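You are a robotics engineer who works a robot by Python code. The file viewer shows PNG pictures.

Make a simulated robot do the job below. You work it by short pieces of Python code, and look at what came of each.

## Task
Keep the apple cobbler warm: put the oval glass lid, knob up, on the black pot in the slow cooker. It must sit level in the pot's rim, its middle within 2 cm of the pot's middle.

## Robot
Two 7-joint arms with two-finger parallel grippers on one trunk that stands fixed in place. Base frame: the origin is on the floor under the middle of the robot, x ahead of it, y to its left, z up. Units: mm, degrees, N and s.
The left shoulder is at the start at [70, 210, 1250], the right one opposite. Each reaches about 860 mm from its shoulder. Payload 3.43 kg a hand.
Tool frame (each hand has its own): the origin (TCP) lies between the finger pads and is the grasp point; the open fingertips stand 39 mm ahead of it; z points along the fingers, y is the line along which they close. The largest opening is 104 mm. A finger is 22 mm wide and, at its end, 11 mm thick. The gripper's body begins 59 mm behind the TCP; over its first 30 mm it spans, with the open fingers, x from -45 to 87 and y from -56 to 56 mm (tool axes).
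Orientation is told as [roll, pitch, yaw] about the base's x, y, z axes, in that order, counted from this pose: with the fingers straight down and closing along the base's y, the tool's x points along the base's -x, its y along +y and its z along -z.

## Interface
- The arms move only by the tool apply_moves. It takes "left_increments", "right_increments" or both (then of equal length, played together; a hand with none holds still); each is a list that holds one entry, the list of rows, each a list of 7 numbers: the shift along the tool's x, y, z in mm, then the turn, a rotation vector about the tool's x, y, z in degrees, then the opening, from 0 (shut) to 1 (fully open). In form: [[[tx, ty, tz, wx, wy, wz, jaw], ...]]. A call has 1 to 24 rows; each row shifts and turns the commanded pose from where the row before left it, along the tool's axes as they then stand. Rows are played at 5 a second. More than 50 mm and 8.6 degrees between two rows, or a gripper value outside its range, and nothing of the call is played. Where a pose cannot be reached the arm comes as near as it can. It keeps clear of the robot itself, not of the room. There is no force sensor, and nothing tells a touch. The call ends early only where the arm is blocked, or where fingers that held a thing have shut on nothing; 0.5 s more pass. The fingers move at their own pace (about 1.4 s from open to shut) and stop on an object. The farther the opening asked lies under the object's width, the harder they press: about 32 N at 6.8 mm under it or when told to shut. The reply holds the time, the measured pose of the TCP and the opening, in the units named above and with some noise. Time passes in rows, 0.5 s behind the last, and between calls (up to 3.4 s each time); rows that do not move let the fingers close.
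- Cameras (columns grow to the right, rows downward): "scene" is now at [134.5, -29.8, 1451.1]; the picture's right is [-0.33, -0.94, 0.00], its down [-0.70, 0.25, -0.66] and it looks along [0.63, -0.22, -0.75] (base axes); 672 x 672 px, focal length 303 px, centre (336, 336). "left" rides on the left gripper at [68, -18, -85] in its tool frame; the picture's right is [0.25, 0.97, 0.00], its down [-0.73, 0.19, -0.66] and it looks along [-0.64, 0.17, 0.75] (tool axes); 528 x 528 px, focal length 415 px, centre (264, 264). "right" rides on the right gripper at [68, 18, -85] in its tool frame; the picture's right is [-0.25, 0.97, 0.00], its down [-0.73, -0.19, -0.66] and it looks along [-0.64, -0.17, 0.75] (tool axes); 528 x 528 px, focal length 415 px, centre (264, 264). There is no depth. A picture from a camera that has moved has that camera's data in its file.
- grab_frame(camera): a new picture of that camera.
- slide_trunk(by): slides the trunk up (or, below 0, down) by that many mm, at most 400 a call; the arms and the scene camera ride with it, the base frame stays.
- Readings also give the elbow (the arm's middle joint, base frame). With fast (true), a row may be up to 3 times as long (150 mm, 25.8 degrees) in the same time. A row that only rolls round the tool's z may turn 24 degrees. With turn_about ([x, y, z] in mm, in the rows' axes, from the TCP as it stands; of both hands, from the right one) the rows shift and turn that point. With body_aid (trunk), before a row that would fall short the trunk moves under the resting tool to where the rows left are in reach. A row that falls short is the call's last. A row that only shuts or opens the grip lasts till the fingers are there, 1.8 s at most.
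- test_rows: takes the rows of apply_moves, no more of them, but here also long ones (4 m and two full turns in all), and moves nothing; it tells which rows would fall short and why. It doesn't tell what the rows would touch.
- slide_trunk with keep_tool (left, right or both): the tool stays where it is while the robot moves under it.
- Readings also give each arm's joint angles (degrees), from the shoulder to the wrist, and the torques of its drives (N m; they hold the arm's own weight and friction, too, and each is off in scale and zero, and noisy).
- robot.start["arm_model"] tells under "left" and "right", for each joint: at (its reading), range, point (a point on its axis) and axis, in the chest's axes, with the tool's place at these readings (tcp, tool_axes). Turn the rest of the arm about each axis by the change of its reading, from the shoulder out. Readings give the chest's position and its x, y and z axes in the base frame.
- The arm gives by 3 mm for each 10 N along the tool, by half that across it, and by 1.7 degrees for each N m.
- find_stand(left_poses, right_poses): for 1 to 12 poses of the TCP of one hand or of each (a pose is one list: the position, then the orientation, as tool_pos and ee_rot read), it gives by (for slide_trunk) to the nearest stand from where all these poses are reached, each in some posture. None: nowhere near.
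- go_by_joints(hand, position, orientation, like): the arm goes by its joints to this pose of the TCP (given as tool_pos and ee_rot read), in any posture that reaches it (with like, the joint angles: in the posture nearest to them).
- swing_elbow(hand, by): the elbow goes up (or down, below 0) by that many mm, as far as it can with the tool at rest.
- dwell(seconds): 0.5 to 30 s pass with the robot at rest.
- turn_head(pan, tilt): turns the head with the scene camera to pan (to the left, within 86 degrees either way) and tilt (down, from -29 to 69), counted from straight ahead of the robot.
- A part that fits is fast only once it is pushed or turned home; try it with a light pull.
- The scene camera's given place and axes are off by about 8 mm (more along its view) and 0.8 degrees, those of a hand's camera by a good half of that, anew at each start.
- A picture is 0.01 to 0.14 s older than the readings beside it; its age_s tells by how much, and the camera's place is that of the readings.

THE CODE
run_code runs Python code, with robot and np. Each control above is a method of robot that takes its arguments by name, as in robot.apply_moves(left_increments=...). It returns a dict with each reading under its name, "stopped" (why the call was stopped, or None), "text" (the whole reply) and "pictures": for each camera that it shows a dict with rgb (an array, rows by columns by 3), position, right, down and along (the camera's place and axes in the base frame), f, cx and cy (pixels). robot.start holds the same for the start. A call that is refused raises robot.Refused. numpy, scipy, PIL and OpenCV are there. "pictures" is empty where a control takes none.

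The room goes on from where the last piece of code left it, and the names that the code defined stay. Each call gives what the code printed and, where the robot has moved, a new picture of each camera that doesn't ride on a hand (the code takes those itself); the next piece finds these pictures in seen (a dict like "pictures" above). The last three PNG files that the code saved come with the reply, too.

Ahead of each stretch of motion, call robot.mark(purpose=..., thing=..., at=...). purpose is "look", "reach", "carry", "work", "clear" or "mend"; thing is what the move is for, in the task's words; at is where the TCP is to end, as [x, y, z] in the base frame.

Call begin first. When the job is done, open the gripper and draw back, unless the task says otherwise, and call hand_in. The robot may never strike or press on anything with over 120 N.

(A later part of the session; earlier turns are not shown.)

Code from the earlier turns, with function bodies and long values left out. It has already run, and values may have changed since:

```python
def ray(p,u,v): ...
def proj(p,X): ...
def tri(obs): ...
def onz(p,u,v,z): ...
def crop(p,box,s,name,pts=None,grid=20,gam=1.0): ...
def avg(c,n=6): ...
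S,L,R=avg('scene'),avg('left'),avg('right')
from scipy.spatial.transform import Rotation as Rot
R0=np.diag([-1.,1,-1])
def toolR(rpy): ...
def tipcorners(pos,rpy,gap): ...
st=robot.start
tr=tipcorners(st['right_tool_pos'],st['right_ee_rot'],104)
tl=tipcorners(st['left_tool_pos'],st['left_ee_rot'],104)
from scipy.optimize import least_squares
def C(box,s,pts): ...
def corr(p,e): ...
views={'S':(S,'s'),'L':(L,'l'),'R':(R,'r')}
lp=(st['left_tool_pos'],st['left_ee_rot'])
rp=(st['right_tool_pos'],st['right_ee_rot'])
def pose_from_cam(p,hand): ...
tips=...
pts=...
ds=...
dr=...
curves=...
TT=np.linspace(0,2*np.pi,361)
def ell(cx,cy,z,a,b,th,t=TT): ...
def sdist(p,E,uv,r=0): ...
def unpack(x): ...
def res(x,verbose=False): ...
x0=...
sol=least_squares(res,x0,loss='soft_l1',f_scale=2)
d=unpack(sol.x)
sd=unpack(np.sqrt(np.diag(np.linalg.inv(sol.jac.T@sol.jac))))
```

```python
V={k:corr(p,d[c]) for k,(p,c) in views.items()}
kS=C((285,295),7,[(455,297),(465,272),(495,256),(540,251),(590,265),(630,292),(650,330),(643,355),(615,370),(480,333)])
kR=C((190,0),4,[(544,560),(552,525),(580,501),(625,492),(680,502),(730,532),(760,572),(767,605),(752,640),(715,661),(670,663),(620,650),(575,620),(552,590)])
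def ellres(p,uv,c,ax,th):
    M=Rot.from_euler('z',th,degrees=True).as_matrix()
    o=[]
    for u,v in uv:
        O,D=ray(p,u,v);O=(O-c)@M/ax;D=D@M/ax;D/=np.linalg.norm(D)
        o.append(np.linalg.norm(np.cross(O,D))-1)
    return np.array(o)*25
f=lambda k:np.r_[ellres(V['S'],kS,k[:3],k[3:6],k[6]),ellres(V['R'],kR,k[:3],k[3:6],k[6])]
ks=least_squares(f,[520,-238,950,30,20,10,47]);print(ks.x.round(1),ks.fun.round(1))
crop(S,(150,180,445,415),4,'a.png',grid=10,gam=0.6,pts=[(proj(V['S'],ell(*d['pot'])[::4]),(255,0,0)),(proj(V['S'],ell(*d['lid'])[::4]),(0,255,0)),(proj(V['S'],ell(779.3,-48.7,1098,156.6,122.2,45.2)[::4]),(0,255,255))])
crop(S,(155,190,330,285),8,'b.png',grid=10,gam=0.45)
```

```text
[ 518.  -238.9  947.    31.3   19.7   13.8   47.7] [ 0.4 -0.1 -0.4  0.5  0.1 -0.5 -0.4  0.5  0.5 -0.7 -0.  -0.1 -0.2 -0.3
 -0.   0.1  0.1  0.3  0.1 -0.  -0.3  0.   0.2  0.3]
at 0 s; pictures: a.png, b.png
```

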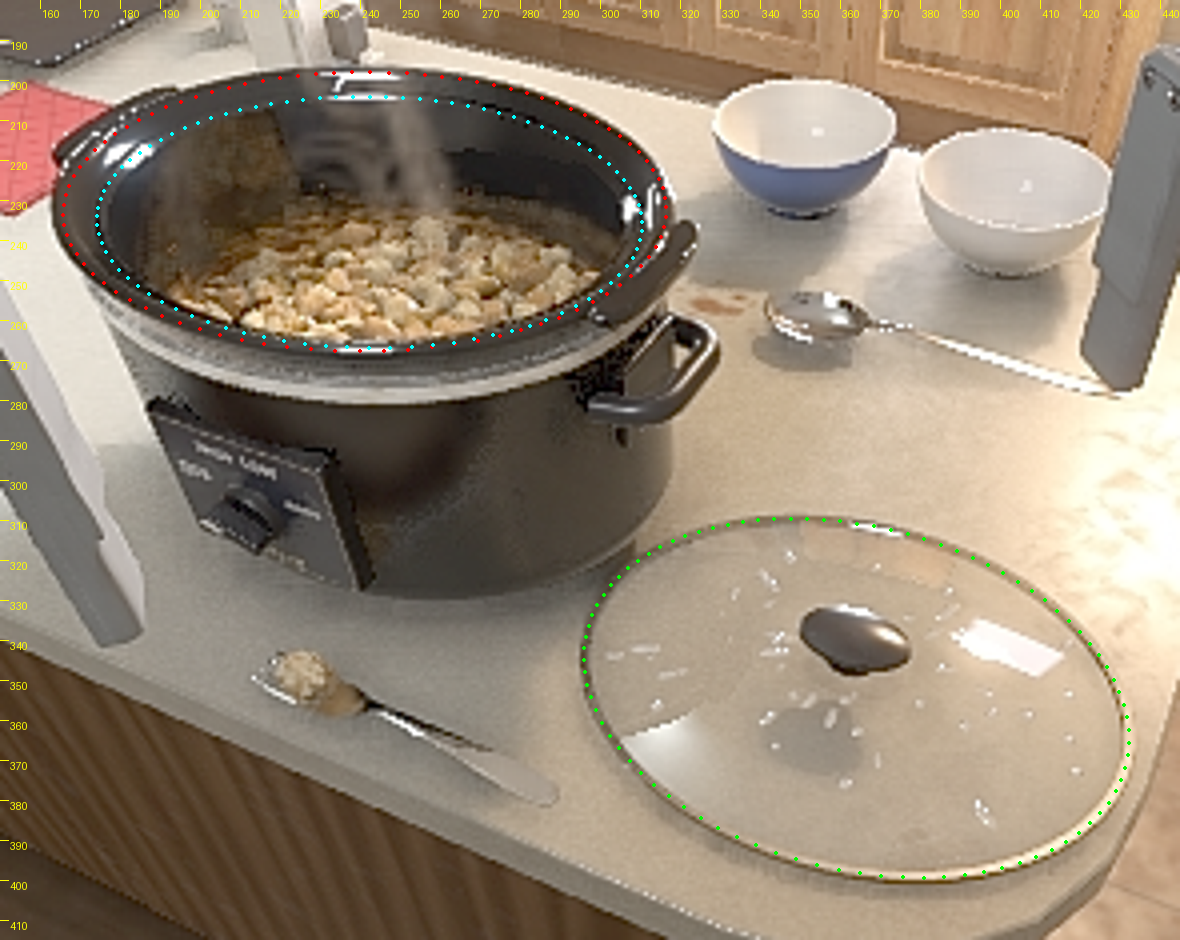

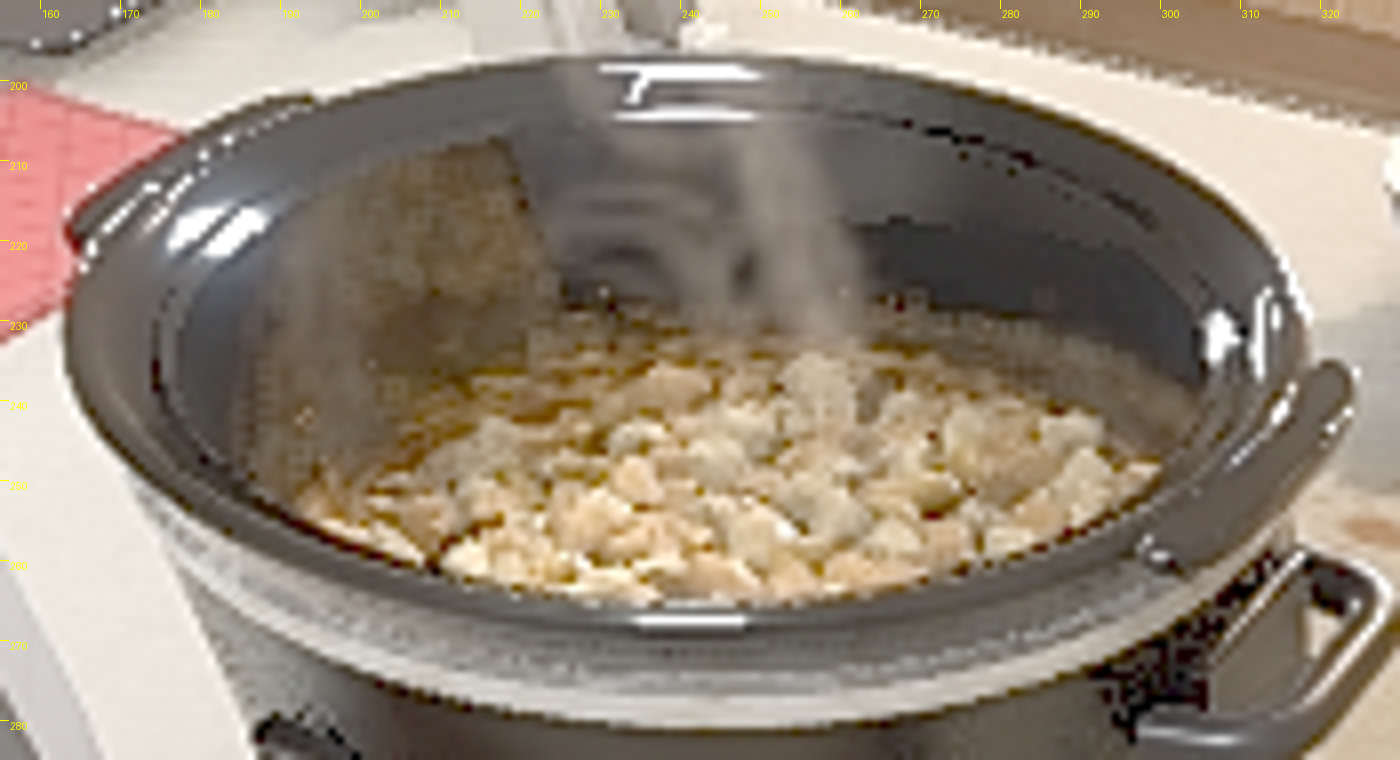

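```python
def gpose(c,yaw,t,s=27):
    rpy=[0,-t,yaw];Rm=toolR(rpy)
    return np.array(c,float)-Rm[:,2]*s,rpy
def rows_from(p0,Rm0,poses,jaws):
    rows=[];p=np.array(p0,float);Rm=Rm0
    for (q,Q),j in zip(poses,jaws):
        rows.append([*(Rm.T@(q-p)),*np.degrees(Rot.from_matrix(Rm.T@Q).as_rotvec()),j]);p,Rm=q,Q
    return [[float(v) for v in r] for r in rows]
print(toolR([0,-40,47]).round(2))
for t in (25,30,35,40,45):
    W=[gpose([518.5,-238.5,1020],47,t),gpose([518.5,-238.5,947],47,t),gpose([518.5,-238.5,1180],47,t),gpose([779,-49,1180],45,t),gpose([779,-49,1133],45,t)]
    fs=robot.find_stand(right_poses=[[*map(float,p),*r] for p,r in W])
    rows=rows_from(st['right_tool_pos'],toolR(st['right_ee_rot']),[(p,toolR(r)) for p,r in W],[1]*5)
    tr_=robot.test_rows(right_increments=[rows])
    print(t,fs['text'],'|',tr_['text'])
```

```text
[[-0.52 -0.73  0.44]
 [-0.56  0.68  0.47]
 [-0.64 -0.   -0.77]]
25 by: None | right hand would fall short: row 4, 5 (row 4: joint 2 at its end (1 is at the shoulder); short by 196.0 mm and 1.0 degrees; another posture of the arm reaches the last pose; with body_aid the robot looks for a place from which the rows are in reach)
30 by: None | right hand would fall short: row 4, 5 (row 4: joint 2 at its end (1 is at the shoulder); short by 167.0 mm and 1.0 degrees; another posture of the arm reaches the last pose; with body_aid the robot looks for a place from which the rows are in reach)
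35 by: 100.0 | right hand would fall short: row 4, 5 (row 4: joint 1, 2 at its end (1 is at the shoulder); short by 138.0 mm and 1.0 degrees; another posture of the arm reaches the last pose; with body_aid the robot looks for a place from which the rows are in reach)
40 by: 0.0 | right hand would fall short: row 4, 5 (row 4: joint 1, 2 at its end (1 is at the shoulder); short by 115.0 mm and 1.0 degrees; another posture of the arm reaches the last pose; with body_aid the robot looks for a place from which the rows are in reach)
45 by: 0.0 | right hand would fall short: row 4, 5 (row 4: joint 1, 2 at its end (1 is at the shoulder); short by 93.0 mm and 0.0 degrees; another posture of the arm reaches the last pose; with body_aid the robot looks for a place from which the rows are in reach)
at 0 s; pictures: scene
```

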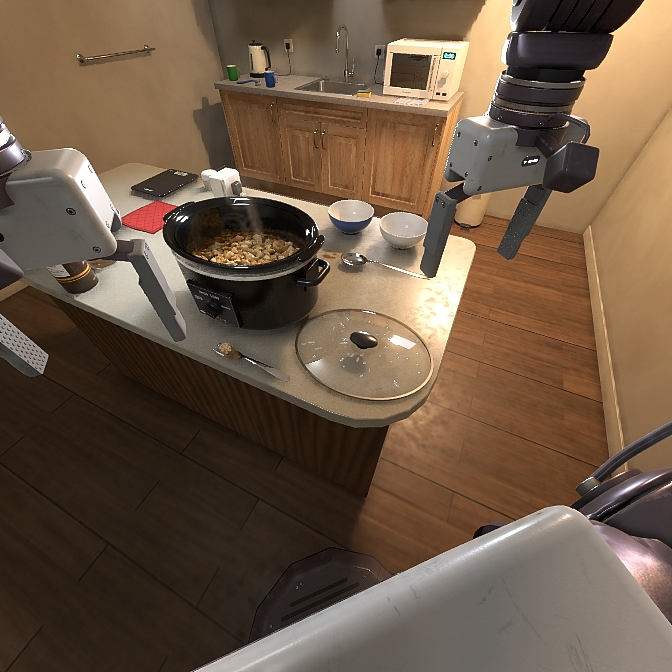

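```python
AM=st['arm_model']['right']
q0=np.array(AM['at']);lim=np.array(AM['range']);PT=np.array(AM['point']);AX=np.array(AM['axis']);AX/=np.linalg.norm(AX,axis=1)[:,None]
CH=np.array(st['chest position']);CA=np.array(st['chest axes']).T
def rod(a,t):
    K=np.array([[0,-a[2],a[1]],[a[2],0,-a[0]],[-a[1],a[0],0]]);return np.eye(3)+np.sin(t)*K+(1-np.cos(t))*K@K
def fk(q,dz=0):
    Rm=np.eye(3);t=np.zeros(3);P=[];A=[]
    for i in range(7):
        P.append(Rm@PT[i]+t);A.append(Rm@AX[i])
        Ri=rod(AX[i],np.radians(q[i]-q0[i]));t=t+Rm@(PT[i]-Ri@PT[i]);Rm=Rm@Ri
    c=CH+[0,0,dz]
    return CA@(Rm@np.array(AM['tcp'])+t)+c,CA@Rm@np.array(AM['tool_axes']).T,np.array(P)@CA.T+c,np.array(A)@CA.T
print(fk(q0)[0],fk(q0)[2][3])
def ik(p,Rm,qs,dz=0,w=0.02,m=2):
    def f(q):
        a,B,_,_=fk(q,dz);return np.r_[a-p,3*np.degrees(Rot.from_matrix(B@Rm.T).as_rotvec()),w*(q-qs)]
    s=least_squares(f,np.clip(qs,lim[:,0]+m+.01,lim[:,1]-m-.01),bounds=(lim[:,0]+m,lim[:,1]-m),max_nfev=60)
    return s.x,np.linalg.norm(s.fun[:6])
rng=np.random.default_rng(0)
for t in (40,45):
  for nm,(p,r) in [('pre',gpose([518.5,-238.5,1020],47,t)),('place',gpose([779,-49,1133],45,t)),('above',gpose([779,-49,1175],45,t))]:
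    out=[]
    for k in range(25):
        q,e=ik(p,toolR(r),rng.uniform(lim[:,0],lim[:,1]),w=0.005)
        if e<1: out.append(np.r_[q,fk(q)[2][3]])
    print(t,nm);
    for o in sorted(out,key=lambda o:o[0]):print('   ',o.round(0).tolist())
```

```text
[ 375.74266 -299.01264 1263.35563] [ 149.97112 -408.82848 1533.6795 ]
40 pre
    [-50.0, 120.0, 32.0, 121.0, -23.0, 1.0, 97.0, 231.0, -511.0, 1351.0]
    [48.0, 58.0, -27.0, 118.0, -82.0, -7.0, 88.0, 238.0, -503.0, 1136.0]
    [48.0, 58.0, -27.0, 118.0, -82.0, -7.0, 88.0, 238.0, -503.0, 1136.0]
    [49.0, 59.0, -28.0, 118.0, -81.0, -7.0, 88.0, 237.0, -505.0, 1140.0]
    [69.0, 68.0, -61.0, 119.0, -62.0, -3.0, 91.0, 223.0, -529.0, 1206.0]
    [91.0, 70.0, -91.0, 120.0, -50.0, -2.0, 92.0, 220.0, -533.0, 1251.0]
    [118.0, -3.0, 128.0, 118.0, 82.0, -7.0, 115.0, 392.0, -214.0, 1402.0]
    [118.0, -3.0, 128.0, 118.0, 82.0, -7.0, 115.0, 392.0, -214.0, 1402.0]
    [126.0, 63.0, -141.0, 121.0, -27.0, 1.0, 97.0, 228.0, -517.0, 1337.0]
    [129.0, 8.0, 145.0, 119.0, 60.0, -3.0, 112.0, 359.0, -274.0, 1447.0]
    [129.0, 8.0, 145.0, 119.0, 60.0, -3.0, 112.0, 359.0, -274.0, 1447.0]
    [129.0, 61.0, -145.0, 121.0, -24.0, 1.0, 97.0, 230.0, -513.0, 1345.0]
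40 place
    [100.0, 5.0, -80.0, 22.0, -68.0, 12.0, 66.0, 419.0, -209.0, 1318.0]
    [101.0, 6.0, -83.0, 25.0, -66.0, 13.0, 69.0, 419.0, -216.0, 1318.0]
    [101.0, 6.0, -84.0, 26.0, -65.0, 14.0, 70.0, 419.0, -218.0, 1319.0]
    [102.0, 8.0, -91.0, 32.0, -61.0, 18.0, 77.0, 418.0, -228.0, 1322.0]
    [102.0, 8.0, -93.0, 33.0, -60.0, 19.0, 78.0, 418.0, -230.0, 1323.0]
    [103.0, -4.0, 134.0, 10.0, 70.0, 13.0, -147.0, 421.0, -209.0, 1309.0]
    [104.0, 9.0, -100.0, 37.0, -55.0, 23.0, 85.0, 416.0, -238.0, 1329.0]
    [104.0, 9.0, -101.0, 38.0, -55.0, 23.0, 86.0, 415.0, -239.0, 1330.0]
    [109.0, 11.0, -118.0, 46.0, -39.0, 30.0, 102.0, 409.0, -249.0, 1350.0]
    [114.0, 9.0, -136.0, 52.0, -20.0, 35.0, 119.0, 402.0, -246.0, 1372.0]
40 above
    [78.0, -14.0, 26.0, 50.0, -15.0, -96.0, -30.0, 415.0, -135.0, 1205.0]
    [79.0, -16.0, 20.0, 50.0, 15.0, -96.0, -55.0, 413.0, -123.0, 1210.0]
    [80.0, -12.0, 29.0, 45.0, -35.0, -94.0, -13.0, 419.0, -151.0, 1214.0]
    [84.0, -6.0, 24.0, 32.0, -56.0, -85.0, 8.0, 425.0, -186.0, 1242.0]
    [104.0, -10.0, 61.0, 4.0, 64.0, -52.0, -107.0, 410.0, -175.0, 1349.0]
    [107.0, 2.0, -100.0, 21.0, -63.0, 29.0, 76.0, 412.0, -195.0, 1349.0]
    [107.0, 3.0, -100.0, 24.0, -62.0, 29.0, 78.0, 411.0, -201.0, 1350.0]
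    [107.0, 4.0, -101.0, 25.0, -61.0, 29.0, 79.0, 411.0, -203.0, 1350.0]
    [107.0, 4.0, -101.0, 25.0, -61.0, 29.0, 80.0, 411.0, -204.0, 1350.0]
    [110.0, 7.0, -112.0, 37.0, -50.0, 33.0, 93.0, 407.0, -228.0, 1362.0]
    [119.0, 7.0, -145.0, 50.0, -10.0, 41.0, 129.0, 393.0, -235.0, 1398.0]
45 pre
    [-42.0, 142.0, -7.0, 121.0, 22.0, -0.0, 101.0, 278.0, -432.0, 1435.0]
    [38.0, 55.0, -14.0, 118.0, -82.0, -8.0, 83.0, 222.0, -498.0, 1104.0]
    [38.0, 55.0, -14.0, 118.0, -82.0, -8.0, 83.0, 222.0, -498.0, 1104.0]
    [41.0, 60.0, -22.0, 119.0, -75.0, -7.0, 84.0, 215.0, -511.0, 1126.0]
    [44.0, 62.0, -28.0, 119.0, -71.0, -6.0, 85.0, 211.0, -518.0, 1139.0]
    [49.0, 66.0, -37.0, 120.0, -65.0, -5.0, 86.0, 207.0, -527.0, 1161.0]
    [59.0, 70.0, -52.0, 120.0, -57.0, -4.0, 87.0, 203.0, -535.0, 1189.0]
    [62.0, 71.0, -57.0, 120.0, -55.0, -3.0, 87.0, 202.0, -537.0, 1197.0]
    [87.0, 73.0, -90.0, 121.0, -43.0, -2.0, 89.0, 202.0, -541.0, 1243.0]
    [96.0, 73.0, -101.0, 121.0, -39.0, -2.0, 90.0, 203.0, -540.0, 1257.0]
    [119.0, 2.0, 132.0, 118.0, 82.0, -8.0, 110.0, 390.0, -247.0, 1402.0]
    [127.0, 11.0, 145.0, 120.0, 65.0, -5.0, 107.0, 361.0, -297.0, 1435.0]
    [127.0, 11.0, 145.0, 120.0, 65.0, -5.0, 107.0, 361.0, -297.0, 1435.0]
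45 place
    [71.0, -18.0, 27.0, 59.0, 1.0, -93.0, -49.0, 401.0, -113.0, 1160.0]
    [71.0, -17.0, 30.0, 58.0, -19.0, -93.0, -32.0, 403.0, -122.0, 1159.0]
    [83.0, -20.0, 33.0, 42.0, 61.0, -82.0, -105.0, 410.0, -104.0, 1233.0]
    [83.0, 5.0, -11.0, 30.0, -74.0, -47.0, 38.0, 425.0, -233.0, 1238.0]
    [84.0, 5.0, -12.0, 30.0, -74.0, -46.0, 38.0, 425.0, -234.0, 1239.0]
    [86.0, 7.0, -26.0, 30.0, -74.0, -34.0, 45.0, 425.0, -241.0, 1253.0]
    [99.0, 15.0, -87.0, 46.0, -56.0, 12.0, 82.0, 415.0, -275.0, 1307.0]
    [100.0, 15.0, -88.0, 47.0, -55.0, 13.0, 83.0, 415.0, -275.0, 1309.0]
    [108.0, -13.0, 123.0, 36.0, 69.0, -8.0, -157.0, 409.0, -152.0, 1342.0]
    [112.0, 15.0, -126.0, 57.0, -24.0, 27.0, 112.0, 402.0, -276.0, 1361.0]
45 above
    [79.0, -10.0, 32.0, 44.0, -54.0, -89.0, 2.0, 421.0, -165.0, 1207.0]
    [82.0, -18.0, 23.0, 47.0, 47.0, -91.0, -86.0, 411.0, -111.0, 1227.0]
    [94.0, 5.0, -26.0, 21.0, -75.0, -33.0, 43.0, 422.0, -231.0, 1298.0]
    [95.0, 6.0, -33.0, 21.0, -75.0, -27.0, 46.0, 421.0, -231.0, 1304.0]
    [95.0, 6.0, -37.0, 21.0, -74.0, -23.0, 48.0, 421.0, -231.0, 1307.0]
    [99.0, 10.0, -66.0, 30.0, -70.0, 1.0, 65.0, 418.0, -242.0, 1319.0]
    [101.0, 11.0, -75.0, 35.0, -66.0, 8.0, 71.0, 416.0, -249.0, 1324.0]
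    [101.0, 11.0, -77.0, 35.0, -65.0, 9.0, 72.0, 415.0, -251.0, 1325.0]
    [103.0, 12.0, -84.0, 39.0, -61.0, 14.0, 78.0, 413.0, -257.0, 1331.0]
    [103.0, 13.0, -86.0, 40.0, -60.0, 14.0, 79.0, 413.0, -258.0, 1332.0]
    [109.0, 14.0, -107.0, 48.0, -45.0, 25.0, 96.0, 404.0, -270.0, 1356.0]
    [111.0, 14.0, -113.0, 51.0, -40.0, 27.0, 101.0, 402.0, -271.0, 1364.0]
at 0 s; pictures: none, as the robot has not moved
```

```python
T=43;YAW=47
KN=np.array([518.5,-238.5,947])
pre,rpy=gpose(KN+[0,0,40],YAW,T,s=95)
print(pre,rpy)
for like in ([40,58,-20,118,-80,-7,86],[50,63,-35,119,-70,-5,87],[60,68,-50,120,-60,-4,88],[75,70,-70,120,-52,-3,89],[90,72,-90,120,-45,-2,90]):
    q,e=ik(pre,toolR(rpy),np.array(like,float))
    path=np.array([fk(q0+(q-q0)*u)[0] for u in np.linspace(0,1,9)]);el=np.array([fk(q0+(q-q0)*u)[2][3] for u in np.linspace(0,1,9)])
    dl=path[-1]-path[0];dl/=np.linalg.norm(dl)
    dev=np.linalg.norm(np.cross(path-path[0],dl),axis=1).max()
    print(q.round(0),round(e,2),'dev',dev.round(0));print('  ',path.round(0).tolist());print('  ',el.round(0).tolist())
```

```text
[ 474.3134325  -285.88429239 1056.47860165] [0, -43, 47]
[ 37.  66. -14. 123. -78.  -1.  86.] 0.0 dev 126.0
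   [[376.0, -299.0, 1263.0], [378.0, -347.0, 1254.0], [379.0, -384.0, 1233.0], [383.0, -408.0, 1203.0], [391.0, -416.0, 1167.0], [406.0, -407.0, 1130.0], [427.0, -382.0, 1097.0], [450.0, -340.0, 1071.0], [474.0, -286.0, 1056.0]]
   [[150.0, -409.0, 1534.0], [118.0, -457.0, 1501.0], [94.0, -498.0, 1457.0], [80.0, -530.0, 1404.0], [78.0, -552.0, 1347.0], [88.0, -564.0, 1289.0], [110.0, -564.0, 1233.0], [143.0, -552.0, 1184.0], [185.0, -531.0, 1144.0]]
[ 46.  73. -32. 123. -66.   1.  87.] 0.0 dev 130.0
   [[376.0, -299.0, 1263.0], [377.0, -349.0, 1255.0], [377.0, -389.0, 1234.0], [380.0, -413.0, 1203.0], [389.0, -421.0, 1167.0], [405.0, -411.0, 1130.0], [427.0, -383.0, 1097.0], [451.0, -341.0, 1072.0], [474.0, -286.0, 1056.0]]
   [[150.0, -409.0, 1534.0], [114.0, -454.0, 1505.0], [86.0, -493.0, 1465.0], [69.0, -524.0, 1418.0], [65.0, -547.0, 1365.0], [74.0, -561.0, 1312.0], [96.0, -565.0, 1262.0], [129.0, -560.0, 1219.0], [171.0, -546.0, 1186.0]]
[ 58.  77. -49. 124. -59.   2.  88.] 0.0 dev 140.0
   [[376.0, -299.0, 1263.0], [375.0, -354.0, 1256.0], [373.0, -397.0, 1236.0], [374.0, -423.0, 1204.0], [384.0, -430.0, 1166.0], [401.0, -417.0, 1127.0], [425.0, -386.0, 1095.0], [450.0, -341.0, 1071.0], [474.0, -286.0, 1056.0]]
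   [[150.0, -409.0, 1534.0], [108.0, -452.0, 1507.0], [75.0, -490.0, 1469.0], [55.0, -521.0, 1422.0], [49.0, -545.0, 1370.0], [60.0, -559.0, 1319.0], [84.0, -565.0, 1273.0], [121.0, -562.0, 1236.0], [166.0, -551.0, 1213.0]]
[ 75.  79. -70. 124. -53.   2.  88.] 0.0 dev 153.0
   [[376.0, -299.0, 1263.0], [372.0, -362.0, 1259.0], [366.0, -409.0, 1237.0], [365.0, -436.0, 1202.0], [375.0, -441.0, 1161.0], [396.0, -423.0, 1121.0], [422.0, -387.0, 1089.0], [450.0, -339.0, 1068.0], [474.0, -286.0, 1056.0]]
   [[150.0, -409.0, 1534.0], [99.0, -452.0, 1509.0], [59.0, -490.0, 1469.0], [36.0, -521.0, 1420.0], [31.0, -544.0, 1366.0], [44.0, -559.0, 1315.0], [74.0, -565.0, 1273.0], [115.0, -563.0, 1245.0], [164.0, -553.0, 1234.0]]
[ 91.  80. -89. 124. -48.   3.  89.] 0.0 dev 163.0
   [[376.0, -299.0, 1263.0], [368.0, -369.0, 1261.0], [358.0, -421.0, 1238.0], [356.0, -448.0, 1199.0], [368.0, -448.0, 1154.0], [392.0, -424.0, 1113.0], [422.0, -383.0, 1083.0], [451.0, -333.0, 1065.0], [474.0, -286.0, 1056.0]]
   [[150.0, -409.0, 1534.0], [90.0, -453.0, 1509.0], [44.0, -491.0, 1467.0], [18.0, -522.0, 1413.0], [14.0, -545.0, 1356.0], [32.0, -560.0, 1305.0], [68.0, -566.0, 1267.0], [114.0, -564.0, 1249.0], [162.0, -554.0, 1252.0]]
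at 0 s; pictures: none, as the robot has not moved
```

```python
robot.mark(purpose="reach",thing="knob of the oval glass lid",at=[float(v) for v in pre.round(1)])
r1=robot.go_by_joints(hand='right',position=[float(v) for v in pre],orientation=[0,-T,YAW],like=[46,73,-32,123,-66,1,87])
print(r1['text'])
R1=avg('right',4);S1=avg('scene',4)
for p in (R1,S1): print({k:v for k,v in p.items() if k!='rgb'})
V1=corr(R1,d['r'])
crop(R1,(0,0,528,528),2,'a.png',grid=20,gam=0.7,pts=[(proj(V1,ell(*d['lid'])[::4]),(0,255,0)),(proj(V1,ell(*ks.x[:5],ks.x[6])[::10]),(255,0,0)),(proj(V1,ell(*d['pot'])[::4]),(255,0,0)),(proj(V1,ell(*d['band'])[::4]),(0,255,255))])
```

```text
time: 3.6
left_tool_pos: [365.0, 95.0, 1273.6]
left_ee_rot: [0.1, 0.2, 0.0]
left_finger_gap: 104.0
left_joint angles: [157.0, 20.6, -116.3, 117.7, -59.0, 54.7, -172.2]
left_joint torques: [14.26, 0.42, 5.03, -5.84, 0.03, -0.07, 0.0]
left_elbow: [217.4, 309.7, 1558.9]
right_tool_pos: [475.3, -286.4, 1055.8]
right_ee_rot: [0.1, -42.9, 47.1]
right_finger_gap: 104.2
right_joint angles: [45.6, 73.6, -31.5, 123.9, -66.1, 1.0, 87.1]
right_joint torques: [12.31, 9.08, 7.03, -0.01, 1.63, 0.07, 0.01]
right_elbow: [170.7, -546.2, 1187.8]
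trunk travel left (down, up): [-745.0, 195.0]
chest position: [4.5, -1.5, 1250.3]
chest axes: [[1.0, 0.0, -0.0027], [0.0, 1.0, 0.0014], [0.0027, -0.0014, 1.0]]
head pan, tilt: [-19.5, 48.2]
{'position': array([ 388. , -353.4, 1071.6]), 'right': array([-0.5832,  0.7937,  0.173 ]), 'down': array([ 0.1996, -0.0663,  0.9776]), 'along': array([ 0.7875,  0.6046, -0.1198]), 'f': 415.1, 'cx': 264.0, 'cy': 264.0, 'age_s': 0.026}
{'position': array([ 134.5,  -30.6, 1450.9]), 'right': array([-3.346e-01, -9.424e-01, -4.000e-04]), 'down': array([-0.7043,  0.2503, -0.6643]), 'along': array([ 0.6261, -0.222 , -0.7475]), 'f': 302.7, 'cx': 336.0, 'cy': 336.0, 'age_s': 0.039}
at 4 s; pictures: scene, a.png
```

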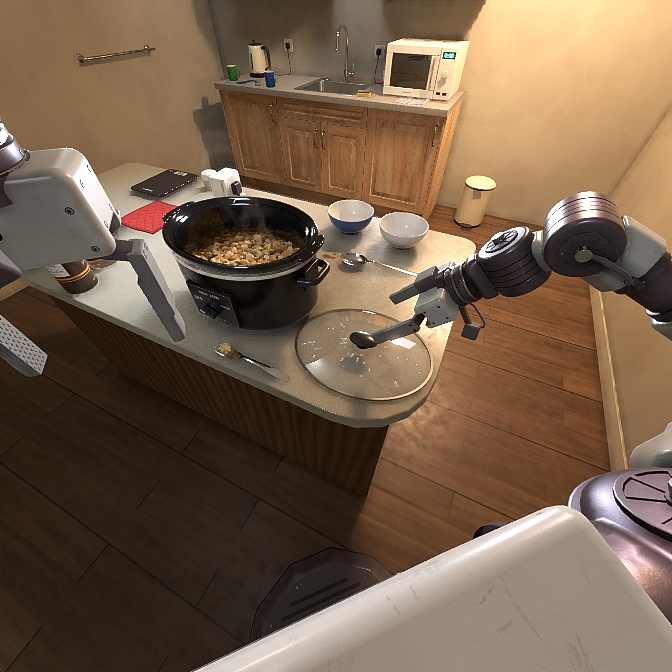

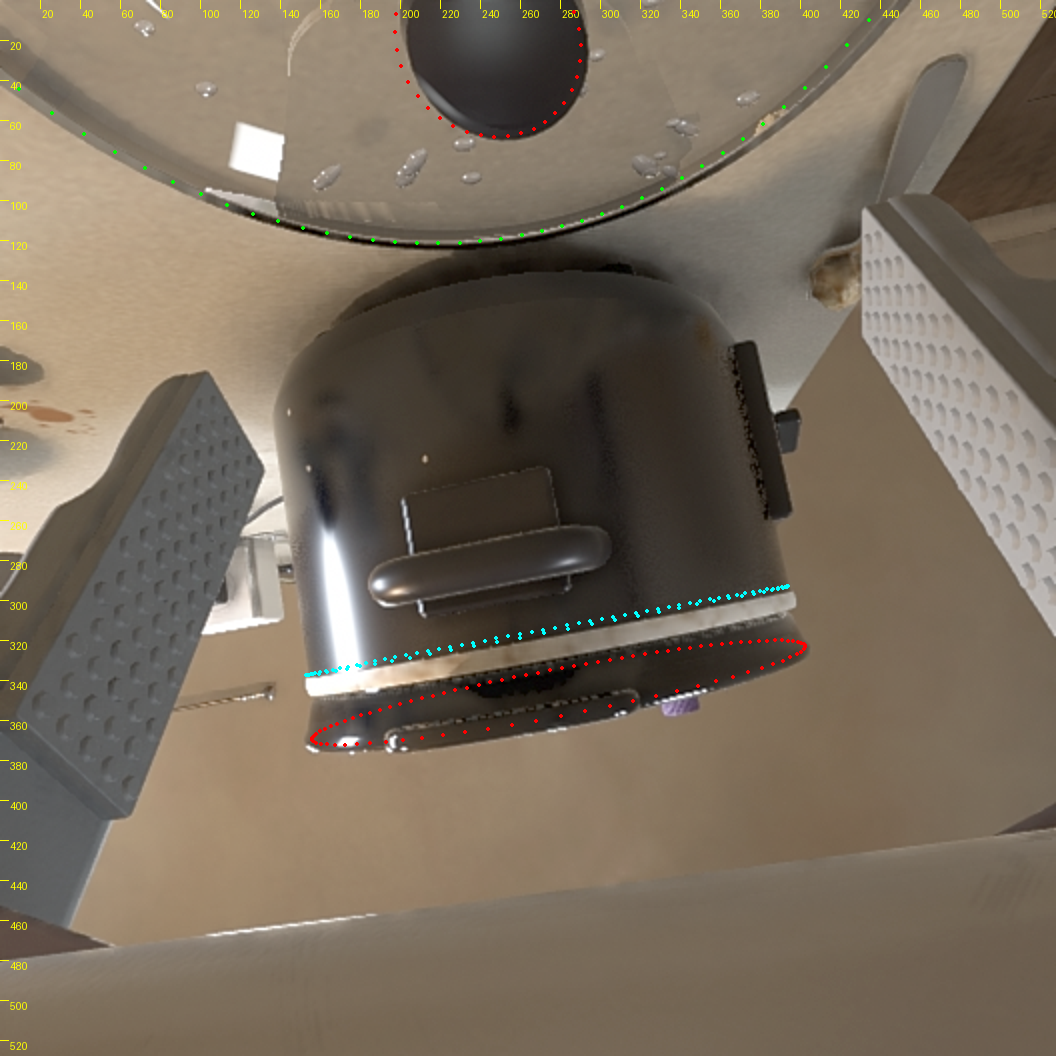

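```python
views['R1']=(R1,'r')
pts[7][0]['R1']=(25.5,207)
pts[0][0]['R1']=(376.5,170.5)
pts[1][0]['R1']=(395.5,257.5)
pts[-2][0]['R1']=(103.2,44.7)
pts[-1][0]['R1']=None; del pts[-1][0]['R1']
curves+=[('lid','R1',0,C((0,0),2,[(0,57),(60,108),(130,152),(210,193),(320,228),(430,243),(540,234),(640,200),(720,157),(800,98),(860,42)])),
('pot','R1',0,np.zeros((0,2)))][:1]
# side silhouettes in R1
sil=[('pot',(306.5/2,742/2),1),('pot',(809/2,648/2),1),('pot',(370/2,752/2),1),('pot',(750/2,682/2),1),('band',(306/2,680/2),0),('band',(795/2,591/2),0),('band',(550/2,636/2),0),('band',(420/2,660/2),0),('band',(700/2,608/2),0)]
TF=np.linspace(0,2*np.pi,1441)
def raydist(p,E,uv):
    o,dd=ray(p,*uv);W=(E-o)-np.outer((E-o)@dd,dd)
    A=W[:-1];D=W[1:]-A;t=np.clip(-(A*D).sum(1)/(D*D).sum(1),0,1)
    return np.linalg.norm(A+t[:,None]*D,axis=1).min()
def res2(x):
    dd=unpack(x);v=corr(R1,dd['r'])
    return np.r_[res(x),[(raydist(v,ell(*dd[n]),uv)-k*dd['rt'])/0.8 for n,uv,k in sil]]
sol2=least_squares(res2,sol.x,loss='soft_l1',f_scale=2,max_nfev=40);d=unpack(sol2.x)
print(sol2.fun[-len(sil):].round(1),np.abs(sol2.fun).max())
sd=unpack(np.sqrt(np.diag(np.linalg.inv(sol2.jac.T@sol2.jac))))
for k in d:
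    if k!='P':print(k,np.round(d[k],2),np.round(sd[k],2))
print(d['P'].round(1))
V={k:corr(p,d[c]) for k,(p,c) in views.items()}
kR1=C((0,0),2,[(407,10),(407,45),(416,85),(440,118),(475,136),(510,140),(545,130),(574,104),(588,60),(584,15)])
f=lambda k:np.r_[ellres(V['S'],kS,k[:3],k[3:6],k[6]),ellres(V['R'],kR,k[:3],k[3:6],k[6]),ellres(V['R1'],kR1,k[:3],k[3:6],k[6])]
ks=least_squares(f,ks.x);print(ks.x.round(1),ks.fun.round(1))
W=[gpose(KN,47,T),gpose(KN+[0,0,100],47,T),gpose(KN+[0,0,235],47,T),gpose([650,-145,1182],46,T),gpose([779,-49,1175],45,T),gpose([779,-49,1133],45,T)]
rows=rows_from(r1['right_tool_pos'],toolR(r1['right_ee_rot']),[(p,toolR(r)) for p,r in W],[1]*6)
print(robot.test_rows(right_increments=[rows])['text'])
```

```text
[-0.5 -2.1 -0.2 -0.2  0.5  1.2  0.2  0.2  0.4] 2.918774442470441
s [ 5.85 -1.97  4.02 -0.78  0.14 -0.04] [1.75 1.21 1.01 0.12 0.19 0.1 ]
l [ 1.47 -0.   -1.49  0.54  0.72 -0.57] [0.81 0.96 1.43 0.15 0.18 0.13]
r [0.52 1.74 3.   0.3  0.13 0.19] [0.67 0.82 0.93 0.12 0.15 0.1 ]
lid [ 517.11 -236.95  912.02  156.4   121.87   47.25] [0.85 0.77 0.7  0.48 0.36 0.34]
pot [ 778.01  -47.6  1104.71  169.97  135.17   45.01] [1.47 1.05 1.07 1.26 0.71 1.03]
rt 4.95 0.28
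zt 909.44 2.42
g 53.1 0.41
tz 38.73 0.89
band [ 778.01  -47.6  1075.48  172.13  136.6    45.01] [1.47 1.05 0.96 1.39 0.94 1.03]
[[ 643.8   12.9  944.3]
 [ 641.9   12.3 1035.8]
 [ 734.9   93.2 1024.6]
 [ 657.5   26.9 1000.2]
 [ 711.1   79.5  998.6]
 [1203.8  228.6  909.4]
 [ 609.5   52.4  925.1]
 [ 885.1 -278.9  910.3]
 [ 687.7 -522.3  913.6]
 [ 415.3 -323.5  916.3]
 [ 434.1 -329.3  918.8]
 [ 459.9 -344.   919. ]
 [ 453.2 -314.8  922.2]
 [ 459.  -295.3  926.5]
 [ 471.2 -298.9  925.7]
 [ 456.8 -277.2  923.8]
 [ 477.1 -260.1  925.9]
 [ 445.  -203.4  923.5]
 [ 451.2 -224.3  925.8]
 [ 471.4 -220.8  926.1]
 [ 483.9 -210.8  926.5]
 [ 478.5 -177.6  923.7]
 [ 496.5 -179.6  924. ]
 [ 406.2 -264.5  920.2]
 [ 580.  -280.9  924.2]
 [ 550.2 -313.8  921.9]]
[ 516.4 -238.1  946.1   31.3   20.    10.9   46.6] [ 0.5 -0.1 -0.1  1.3  1.   0.2 -0.2  0.5  0.8 -0.2 -0.  -0.1 -0.2 -0.4
 -0.1  0.2  0.5  0.6  0.4 -0.1 -0.6 -0.3 -0.   0.2 -1.  -0.8  0.3  0.5
 -0.6 -1.1 -0.7  0.1 -0.2 -0.6]
every row is in reach
at 4 s; pictures: scene
```

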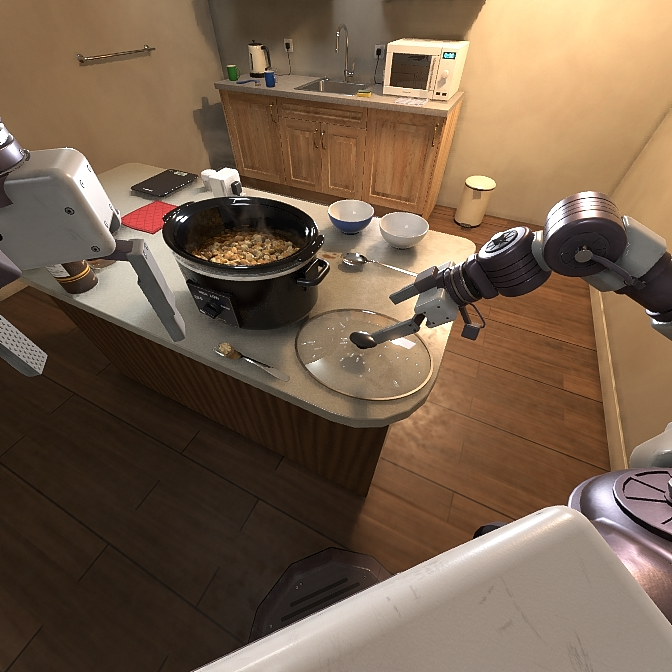

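```python
KN=np.array([516.8,-237.6,946.1])
def smooth(n): u=np.arange(1,n+1)/n; return 0.5-0.5*np.cos(np.pi*u)
cmd=[pre.copy(),toolR([0,-T,YAW])]
def go(poses,jaws,**kw):
    global cmd
    rows=rows_from(cmd[0],cmd[1],poses,jaws)
    r=robot.apply_moves(right_increments=[rows],**kw)
    cmd=[np.array(poses[-1][0]),poses[-1][1]]
    print('stopped',r['stopped']);print({k:r[k] for k in r if k.startswith('right') or k in('time','chest position')});print('cmd',cmd[0].round(1))
    return r
p1,_=gpose(KN,YAW,T,s=56)
robot.mark(purpose="reach",thing="knob of the oval glass lid",at=[float(v) for v in p1.round(1)])
n=6
r2=go([(cmd[0]+(p1-cmd[0])*u,cmd[1]) for u in smooth(n)],[0.88,0.76,0.65,0.58,0.58,0.58])
R2=avg('right',4);S2=avg('scene',4)
V2=corr(R2,d['r']);VS2=corr(S2,d['s'])
tc=tipcorners(r2['right_tool_pos'],r2['right_ee_rot'],r2['right_finger_gap'])
crop(R2,(0,0,528,528),2,'a.png',grid=20,gam=0.7,pts=[(proj(V2,ell(*d['lid'])[::4]),(0,255,0)),(proj(V2,ell(*ks.x[:5],ks.x[6])[::10]),(255,0,0)),(proj(V2,tc),(0,255,255))])
crop(S2,(320,280,460,400),8,'b.png',grid=10,gam=0.7,pts=[(proj(VS2,tc),(0,255,255))])
```

```text
stopped None
{'time': 5.1, 'right_tool_pos': [489.9, -266.2, 987.3], 'right_ee_rot': [0.1, -43.0, 47.1], 'right_finger_gap': 59.9, 'right_joint angles': [37.8, 68.0, -35.2, 119.6, -59.2, -7.4, 79.1], 'right_joint torques': [12.31, 10.57, 7.6, 1.89, 1.7, 0.14, -0.07], 'right_elbow': [180.9, -532.5, 1146.2], "right joints allow a turn about the tool's z of": [90.0, -250.0], 'chest position': [4.7, -1.4, 1250.3]}
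cmd [ 490.8 -265.5  987.1]
at 5 s; pictures: scene, a.png, b.png
```

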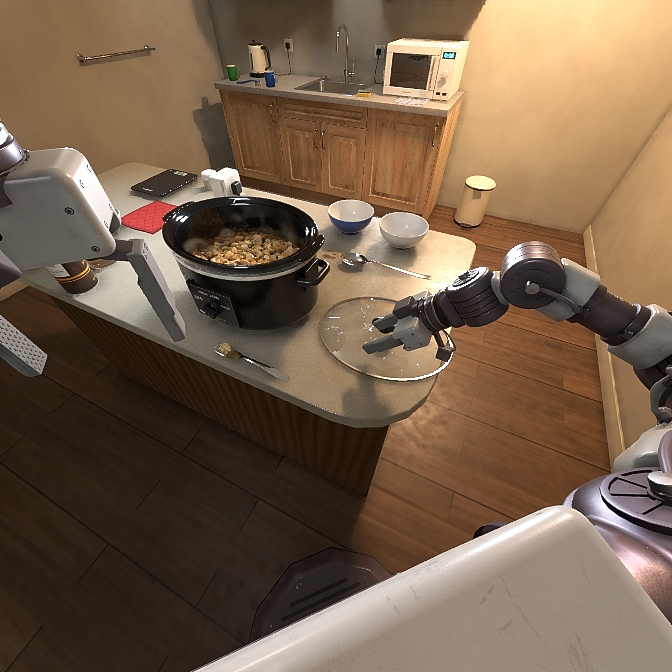

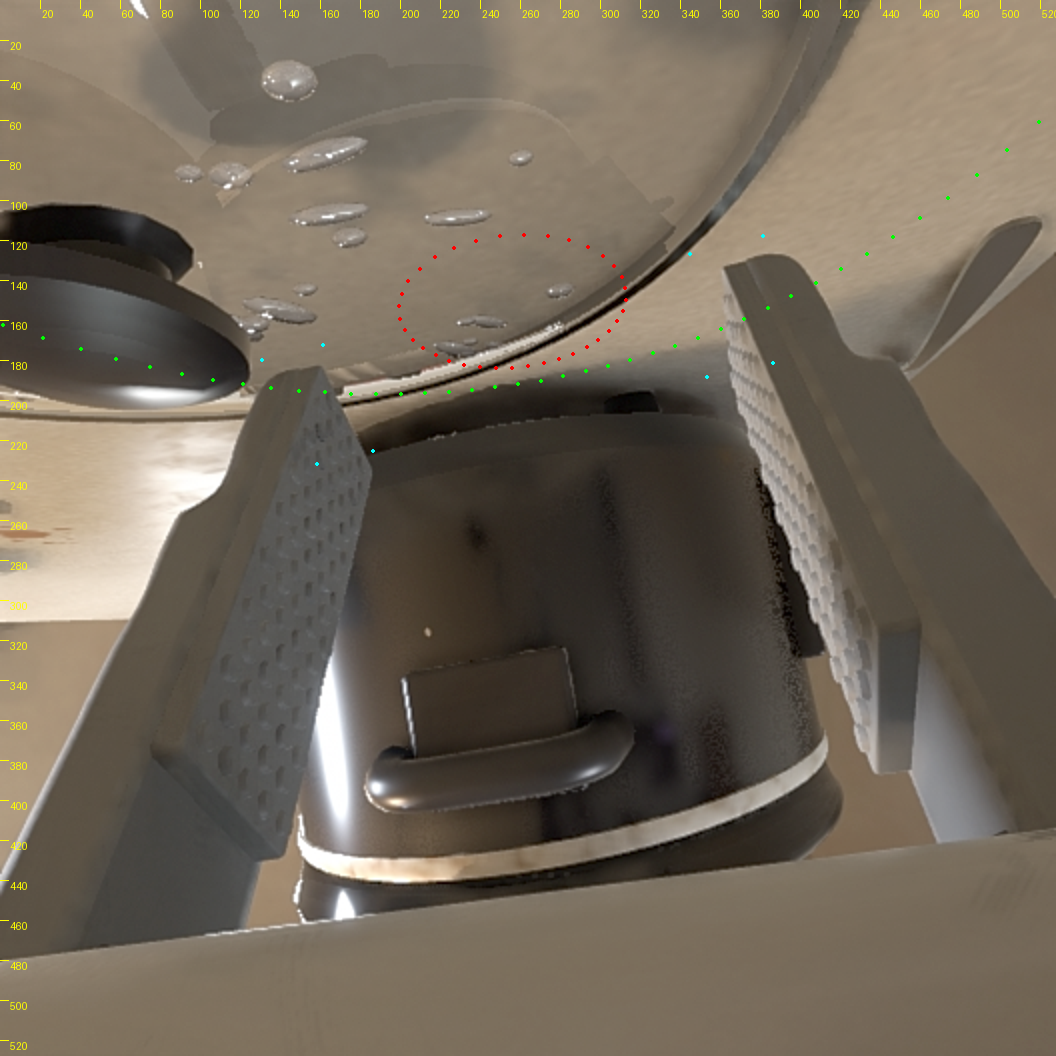

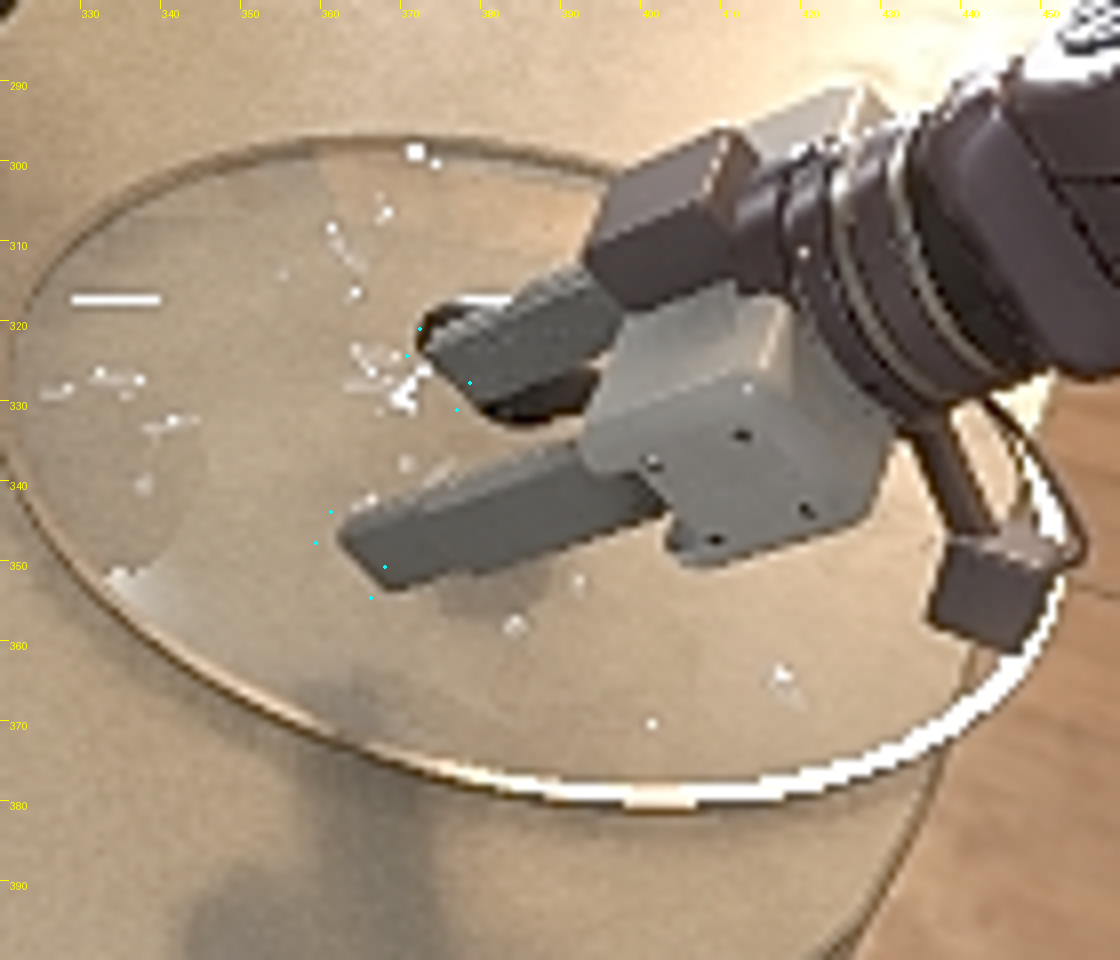

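```python
R2b=avg('right',4);S2b=avg('scene',4)
print('diff',np.abs(R2b['rgb'].astype(int)-R2['rgb']).mean(),np.abs(S2b['rgb'].astype(int)-S2['rgb'])[280:400,300:460].mean())
# drop the doubtful panel matches and refit
for i in (0,1): pts[i][0].pop('R1',None)
sol2=least_squares(res2,sol2.x,loss='soft_l1',f_scale=2,max_nfev=30);d=unpack(sol2.x)
for k in ('s','r','lid','pot','band'):print(k,np.round(d[k],2))
V2=corr(R2b,d['r']);VS2=corr(S2b,d['s'])
lS=C((320,280),8,[(12,350),(35,290),(90,230),(170,182),(270,151),(380,141),(500,148),(590,168),(30,510),(90,590),(180,665),(300,728),(430,770),(560,791),(680,793),(800,778),(900,745),(990,682),(1040,615),(1050,520)])
lR=C((0,0),2,[(0,408),(120,414),(240,408),(360,394),(450,373),(550,335),(630,288),(700,222),(760,145),(800,75),(830,10)])
l0=d['lid']
def fl(k):
    E=ell(k[0],k[1],k[2],l0[3],l0[4],k[3]);return np.r_[sdist(VS2,E,lS)/0.5,sdist(V2,E,lR)/2]
ls=least_squares(fl,[550,-290,912,47]);print('lid',ls.x.round(1),ls.fun.round(1))
kR2=C((0,0),2,[(0,276),(60,275),(130,286),(190,308),(235,340),(250,372),(238,395),(205,408),(150,409),(80,397),(20,373)])
f=lambda k:np.r_[ellres(V2,kR2,k[:3],ks.x[3:6],ls.x[3]),(k[2]-946)/1]
k2=least_squares(f,[*ls.x[:2],946]);print('knob',k2.x.round(1),k2.fun.round(1))
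# finger tips at this opening
def ft(k):
    o=[]
    for sx,sy,uv in [(1,1,(361.5,134)),(1,-1,(160.5,183)),(-1,-1,(186.5,235))]:
        o.append(proj(V2,np.array(r2['right_tool_pos'])+toolR(r2['right_ee_rot'])@[11*sx,k[0]*sy+k[2],k[1]])-uv)
    return np.concatenate(o)
s_=least_squares(ft,[30,39,0]);print('tips',s_.x.round(1),s_.fun.round(1))
E=ell(*ls.x[:3],l0[3],l0[4],ls.x[3])
crop(R2b,(0,0,528,528),2,'a.png',grid=20,gam=0.7,pts=[(proj(V2,E[::4]),(0,255,0)),(proj(V2,ell(*ls.x[:2],946,31.3,20,ls.x[3])[::10]),(255,0,0)),(proj(V2,ell(*d['band'])[::4]),(0,255,255))])
crop(S2b,(150,180,480,430),4,'b.png',grid=10,gam=0.7,pts=[(proj(VS2,E[::4]),(0,255,0)),(proj(VS2,ell(*d['pot'])[::4]),(255,0,0))])
```

```text
diff 0.8408923515457606 0.42878472222222225
s [ 6.16 -1.79  4.08 -0.77  0.11 -0.05]
r [0.36 1.77 2.9  0.29 0.15 0.22]
lid [ 517.27 -236.81  911.89  156.54  121.94   47.29]
pot [ 778.2   -47.37 1104.67  170.18  135.34   45.08]
band [ 778.2   -47.37 1075.52  172.26  136.78   45.08]
lid [ 541.4 -302.6  912.4   52.4] [-3.4 -2.  -0.8  0.5  1.3  1.   0.6 -0.7 -0.8 -0.1  0.6  0.8  0.6  0.2
 -0.3 -0.4 -0.6 -1.5 -1.  -1.7  1.1  0.9 -0.1 -0.3 -0.5 -0.5 -0.4 -1.
 -0.4  0.5  1.9]
knob [ 568.  -293.5  936.8] [-0.8 -2.5 -3.2 -3.1 -2.1 -0.9 -0.6 -1.7 -4.1 -5.  -4.3 -9.2]
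tips [31.4 32.3  2.3] [-0.2 -0.6  0.  -0.8  0.   1.3]
at 5 s; pictures: a.png, b.png
```

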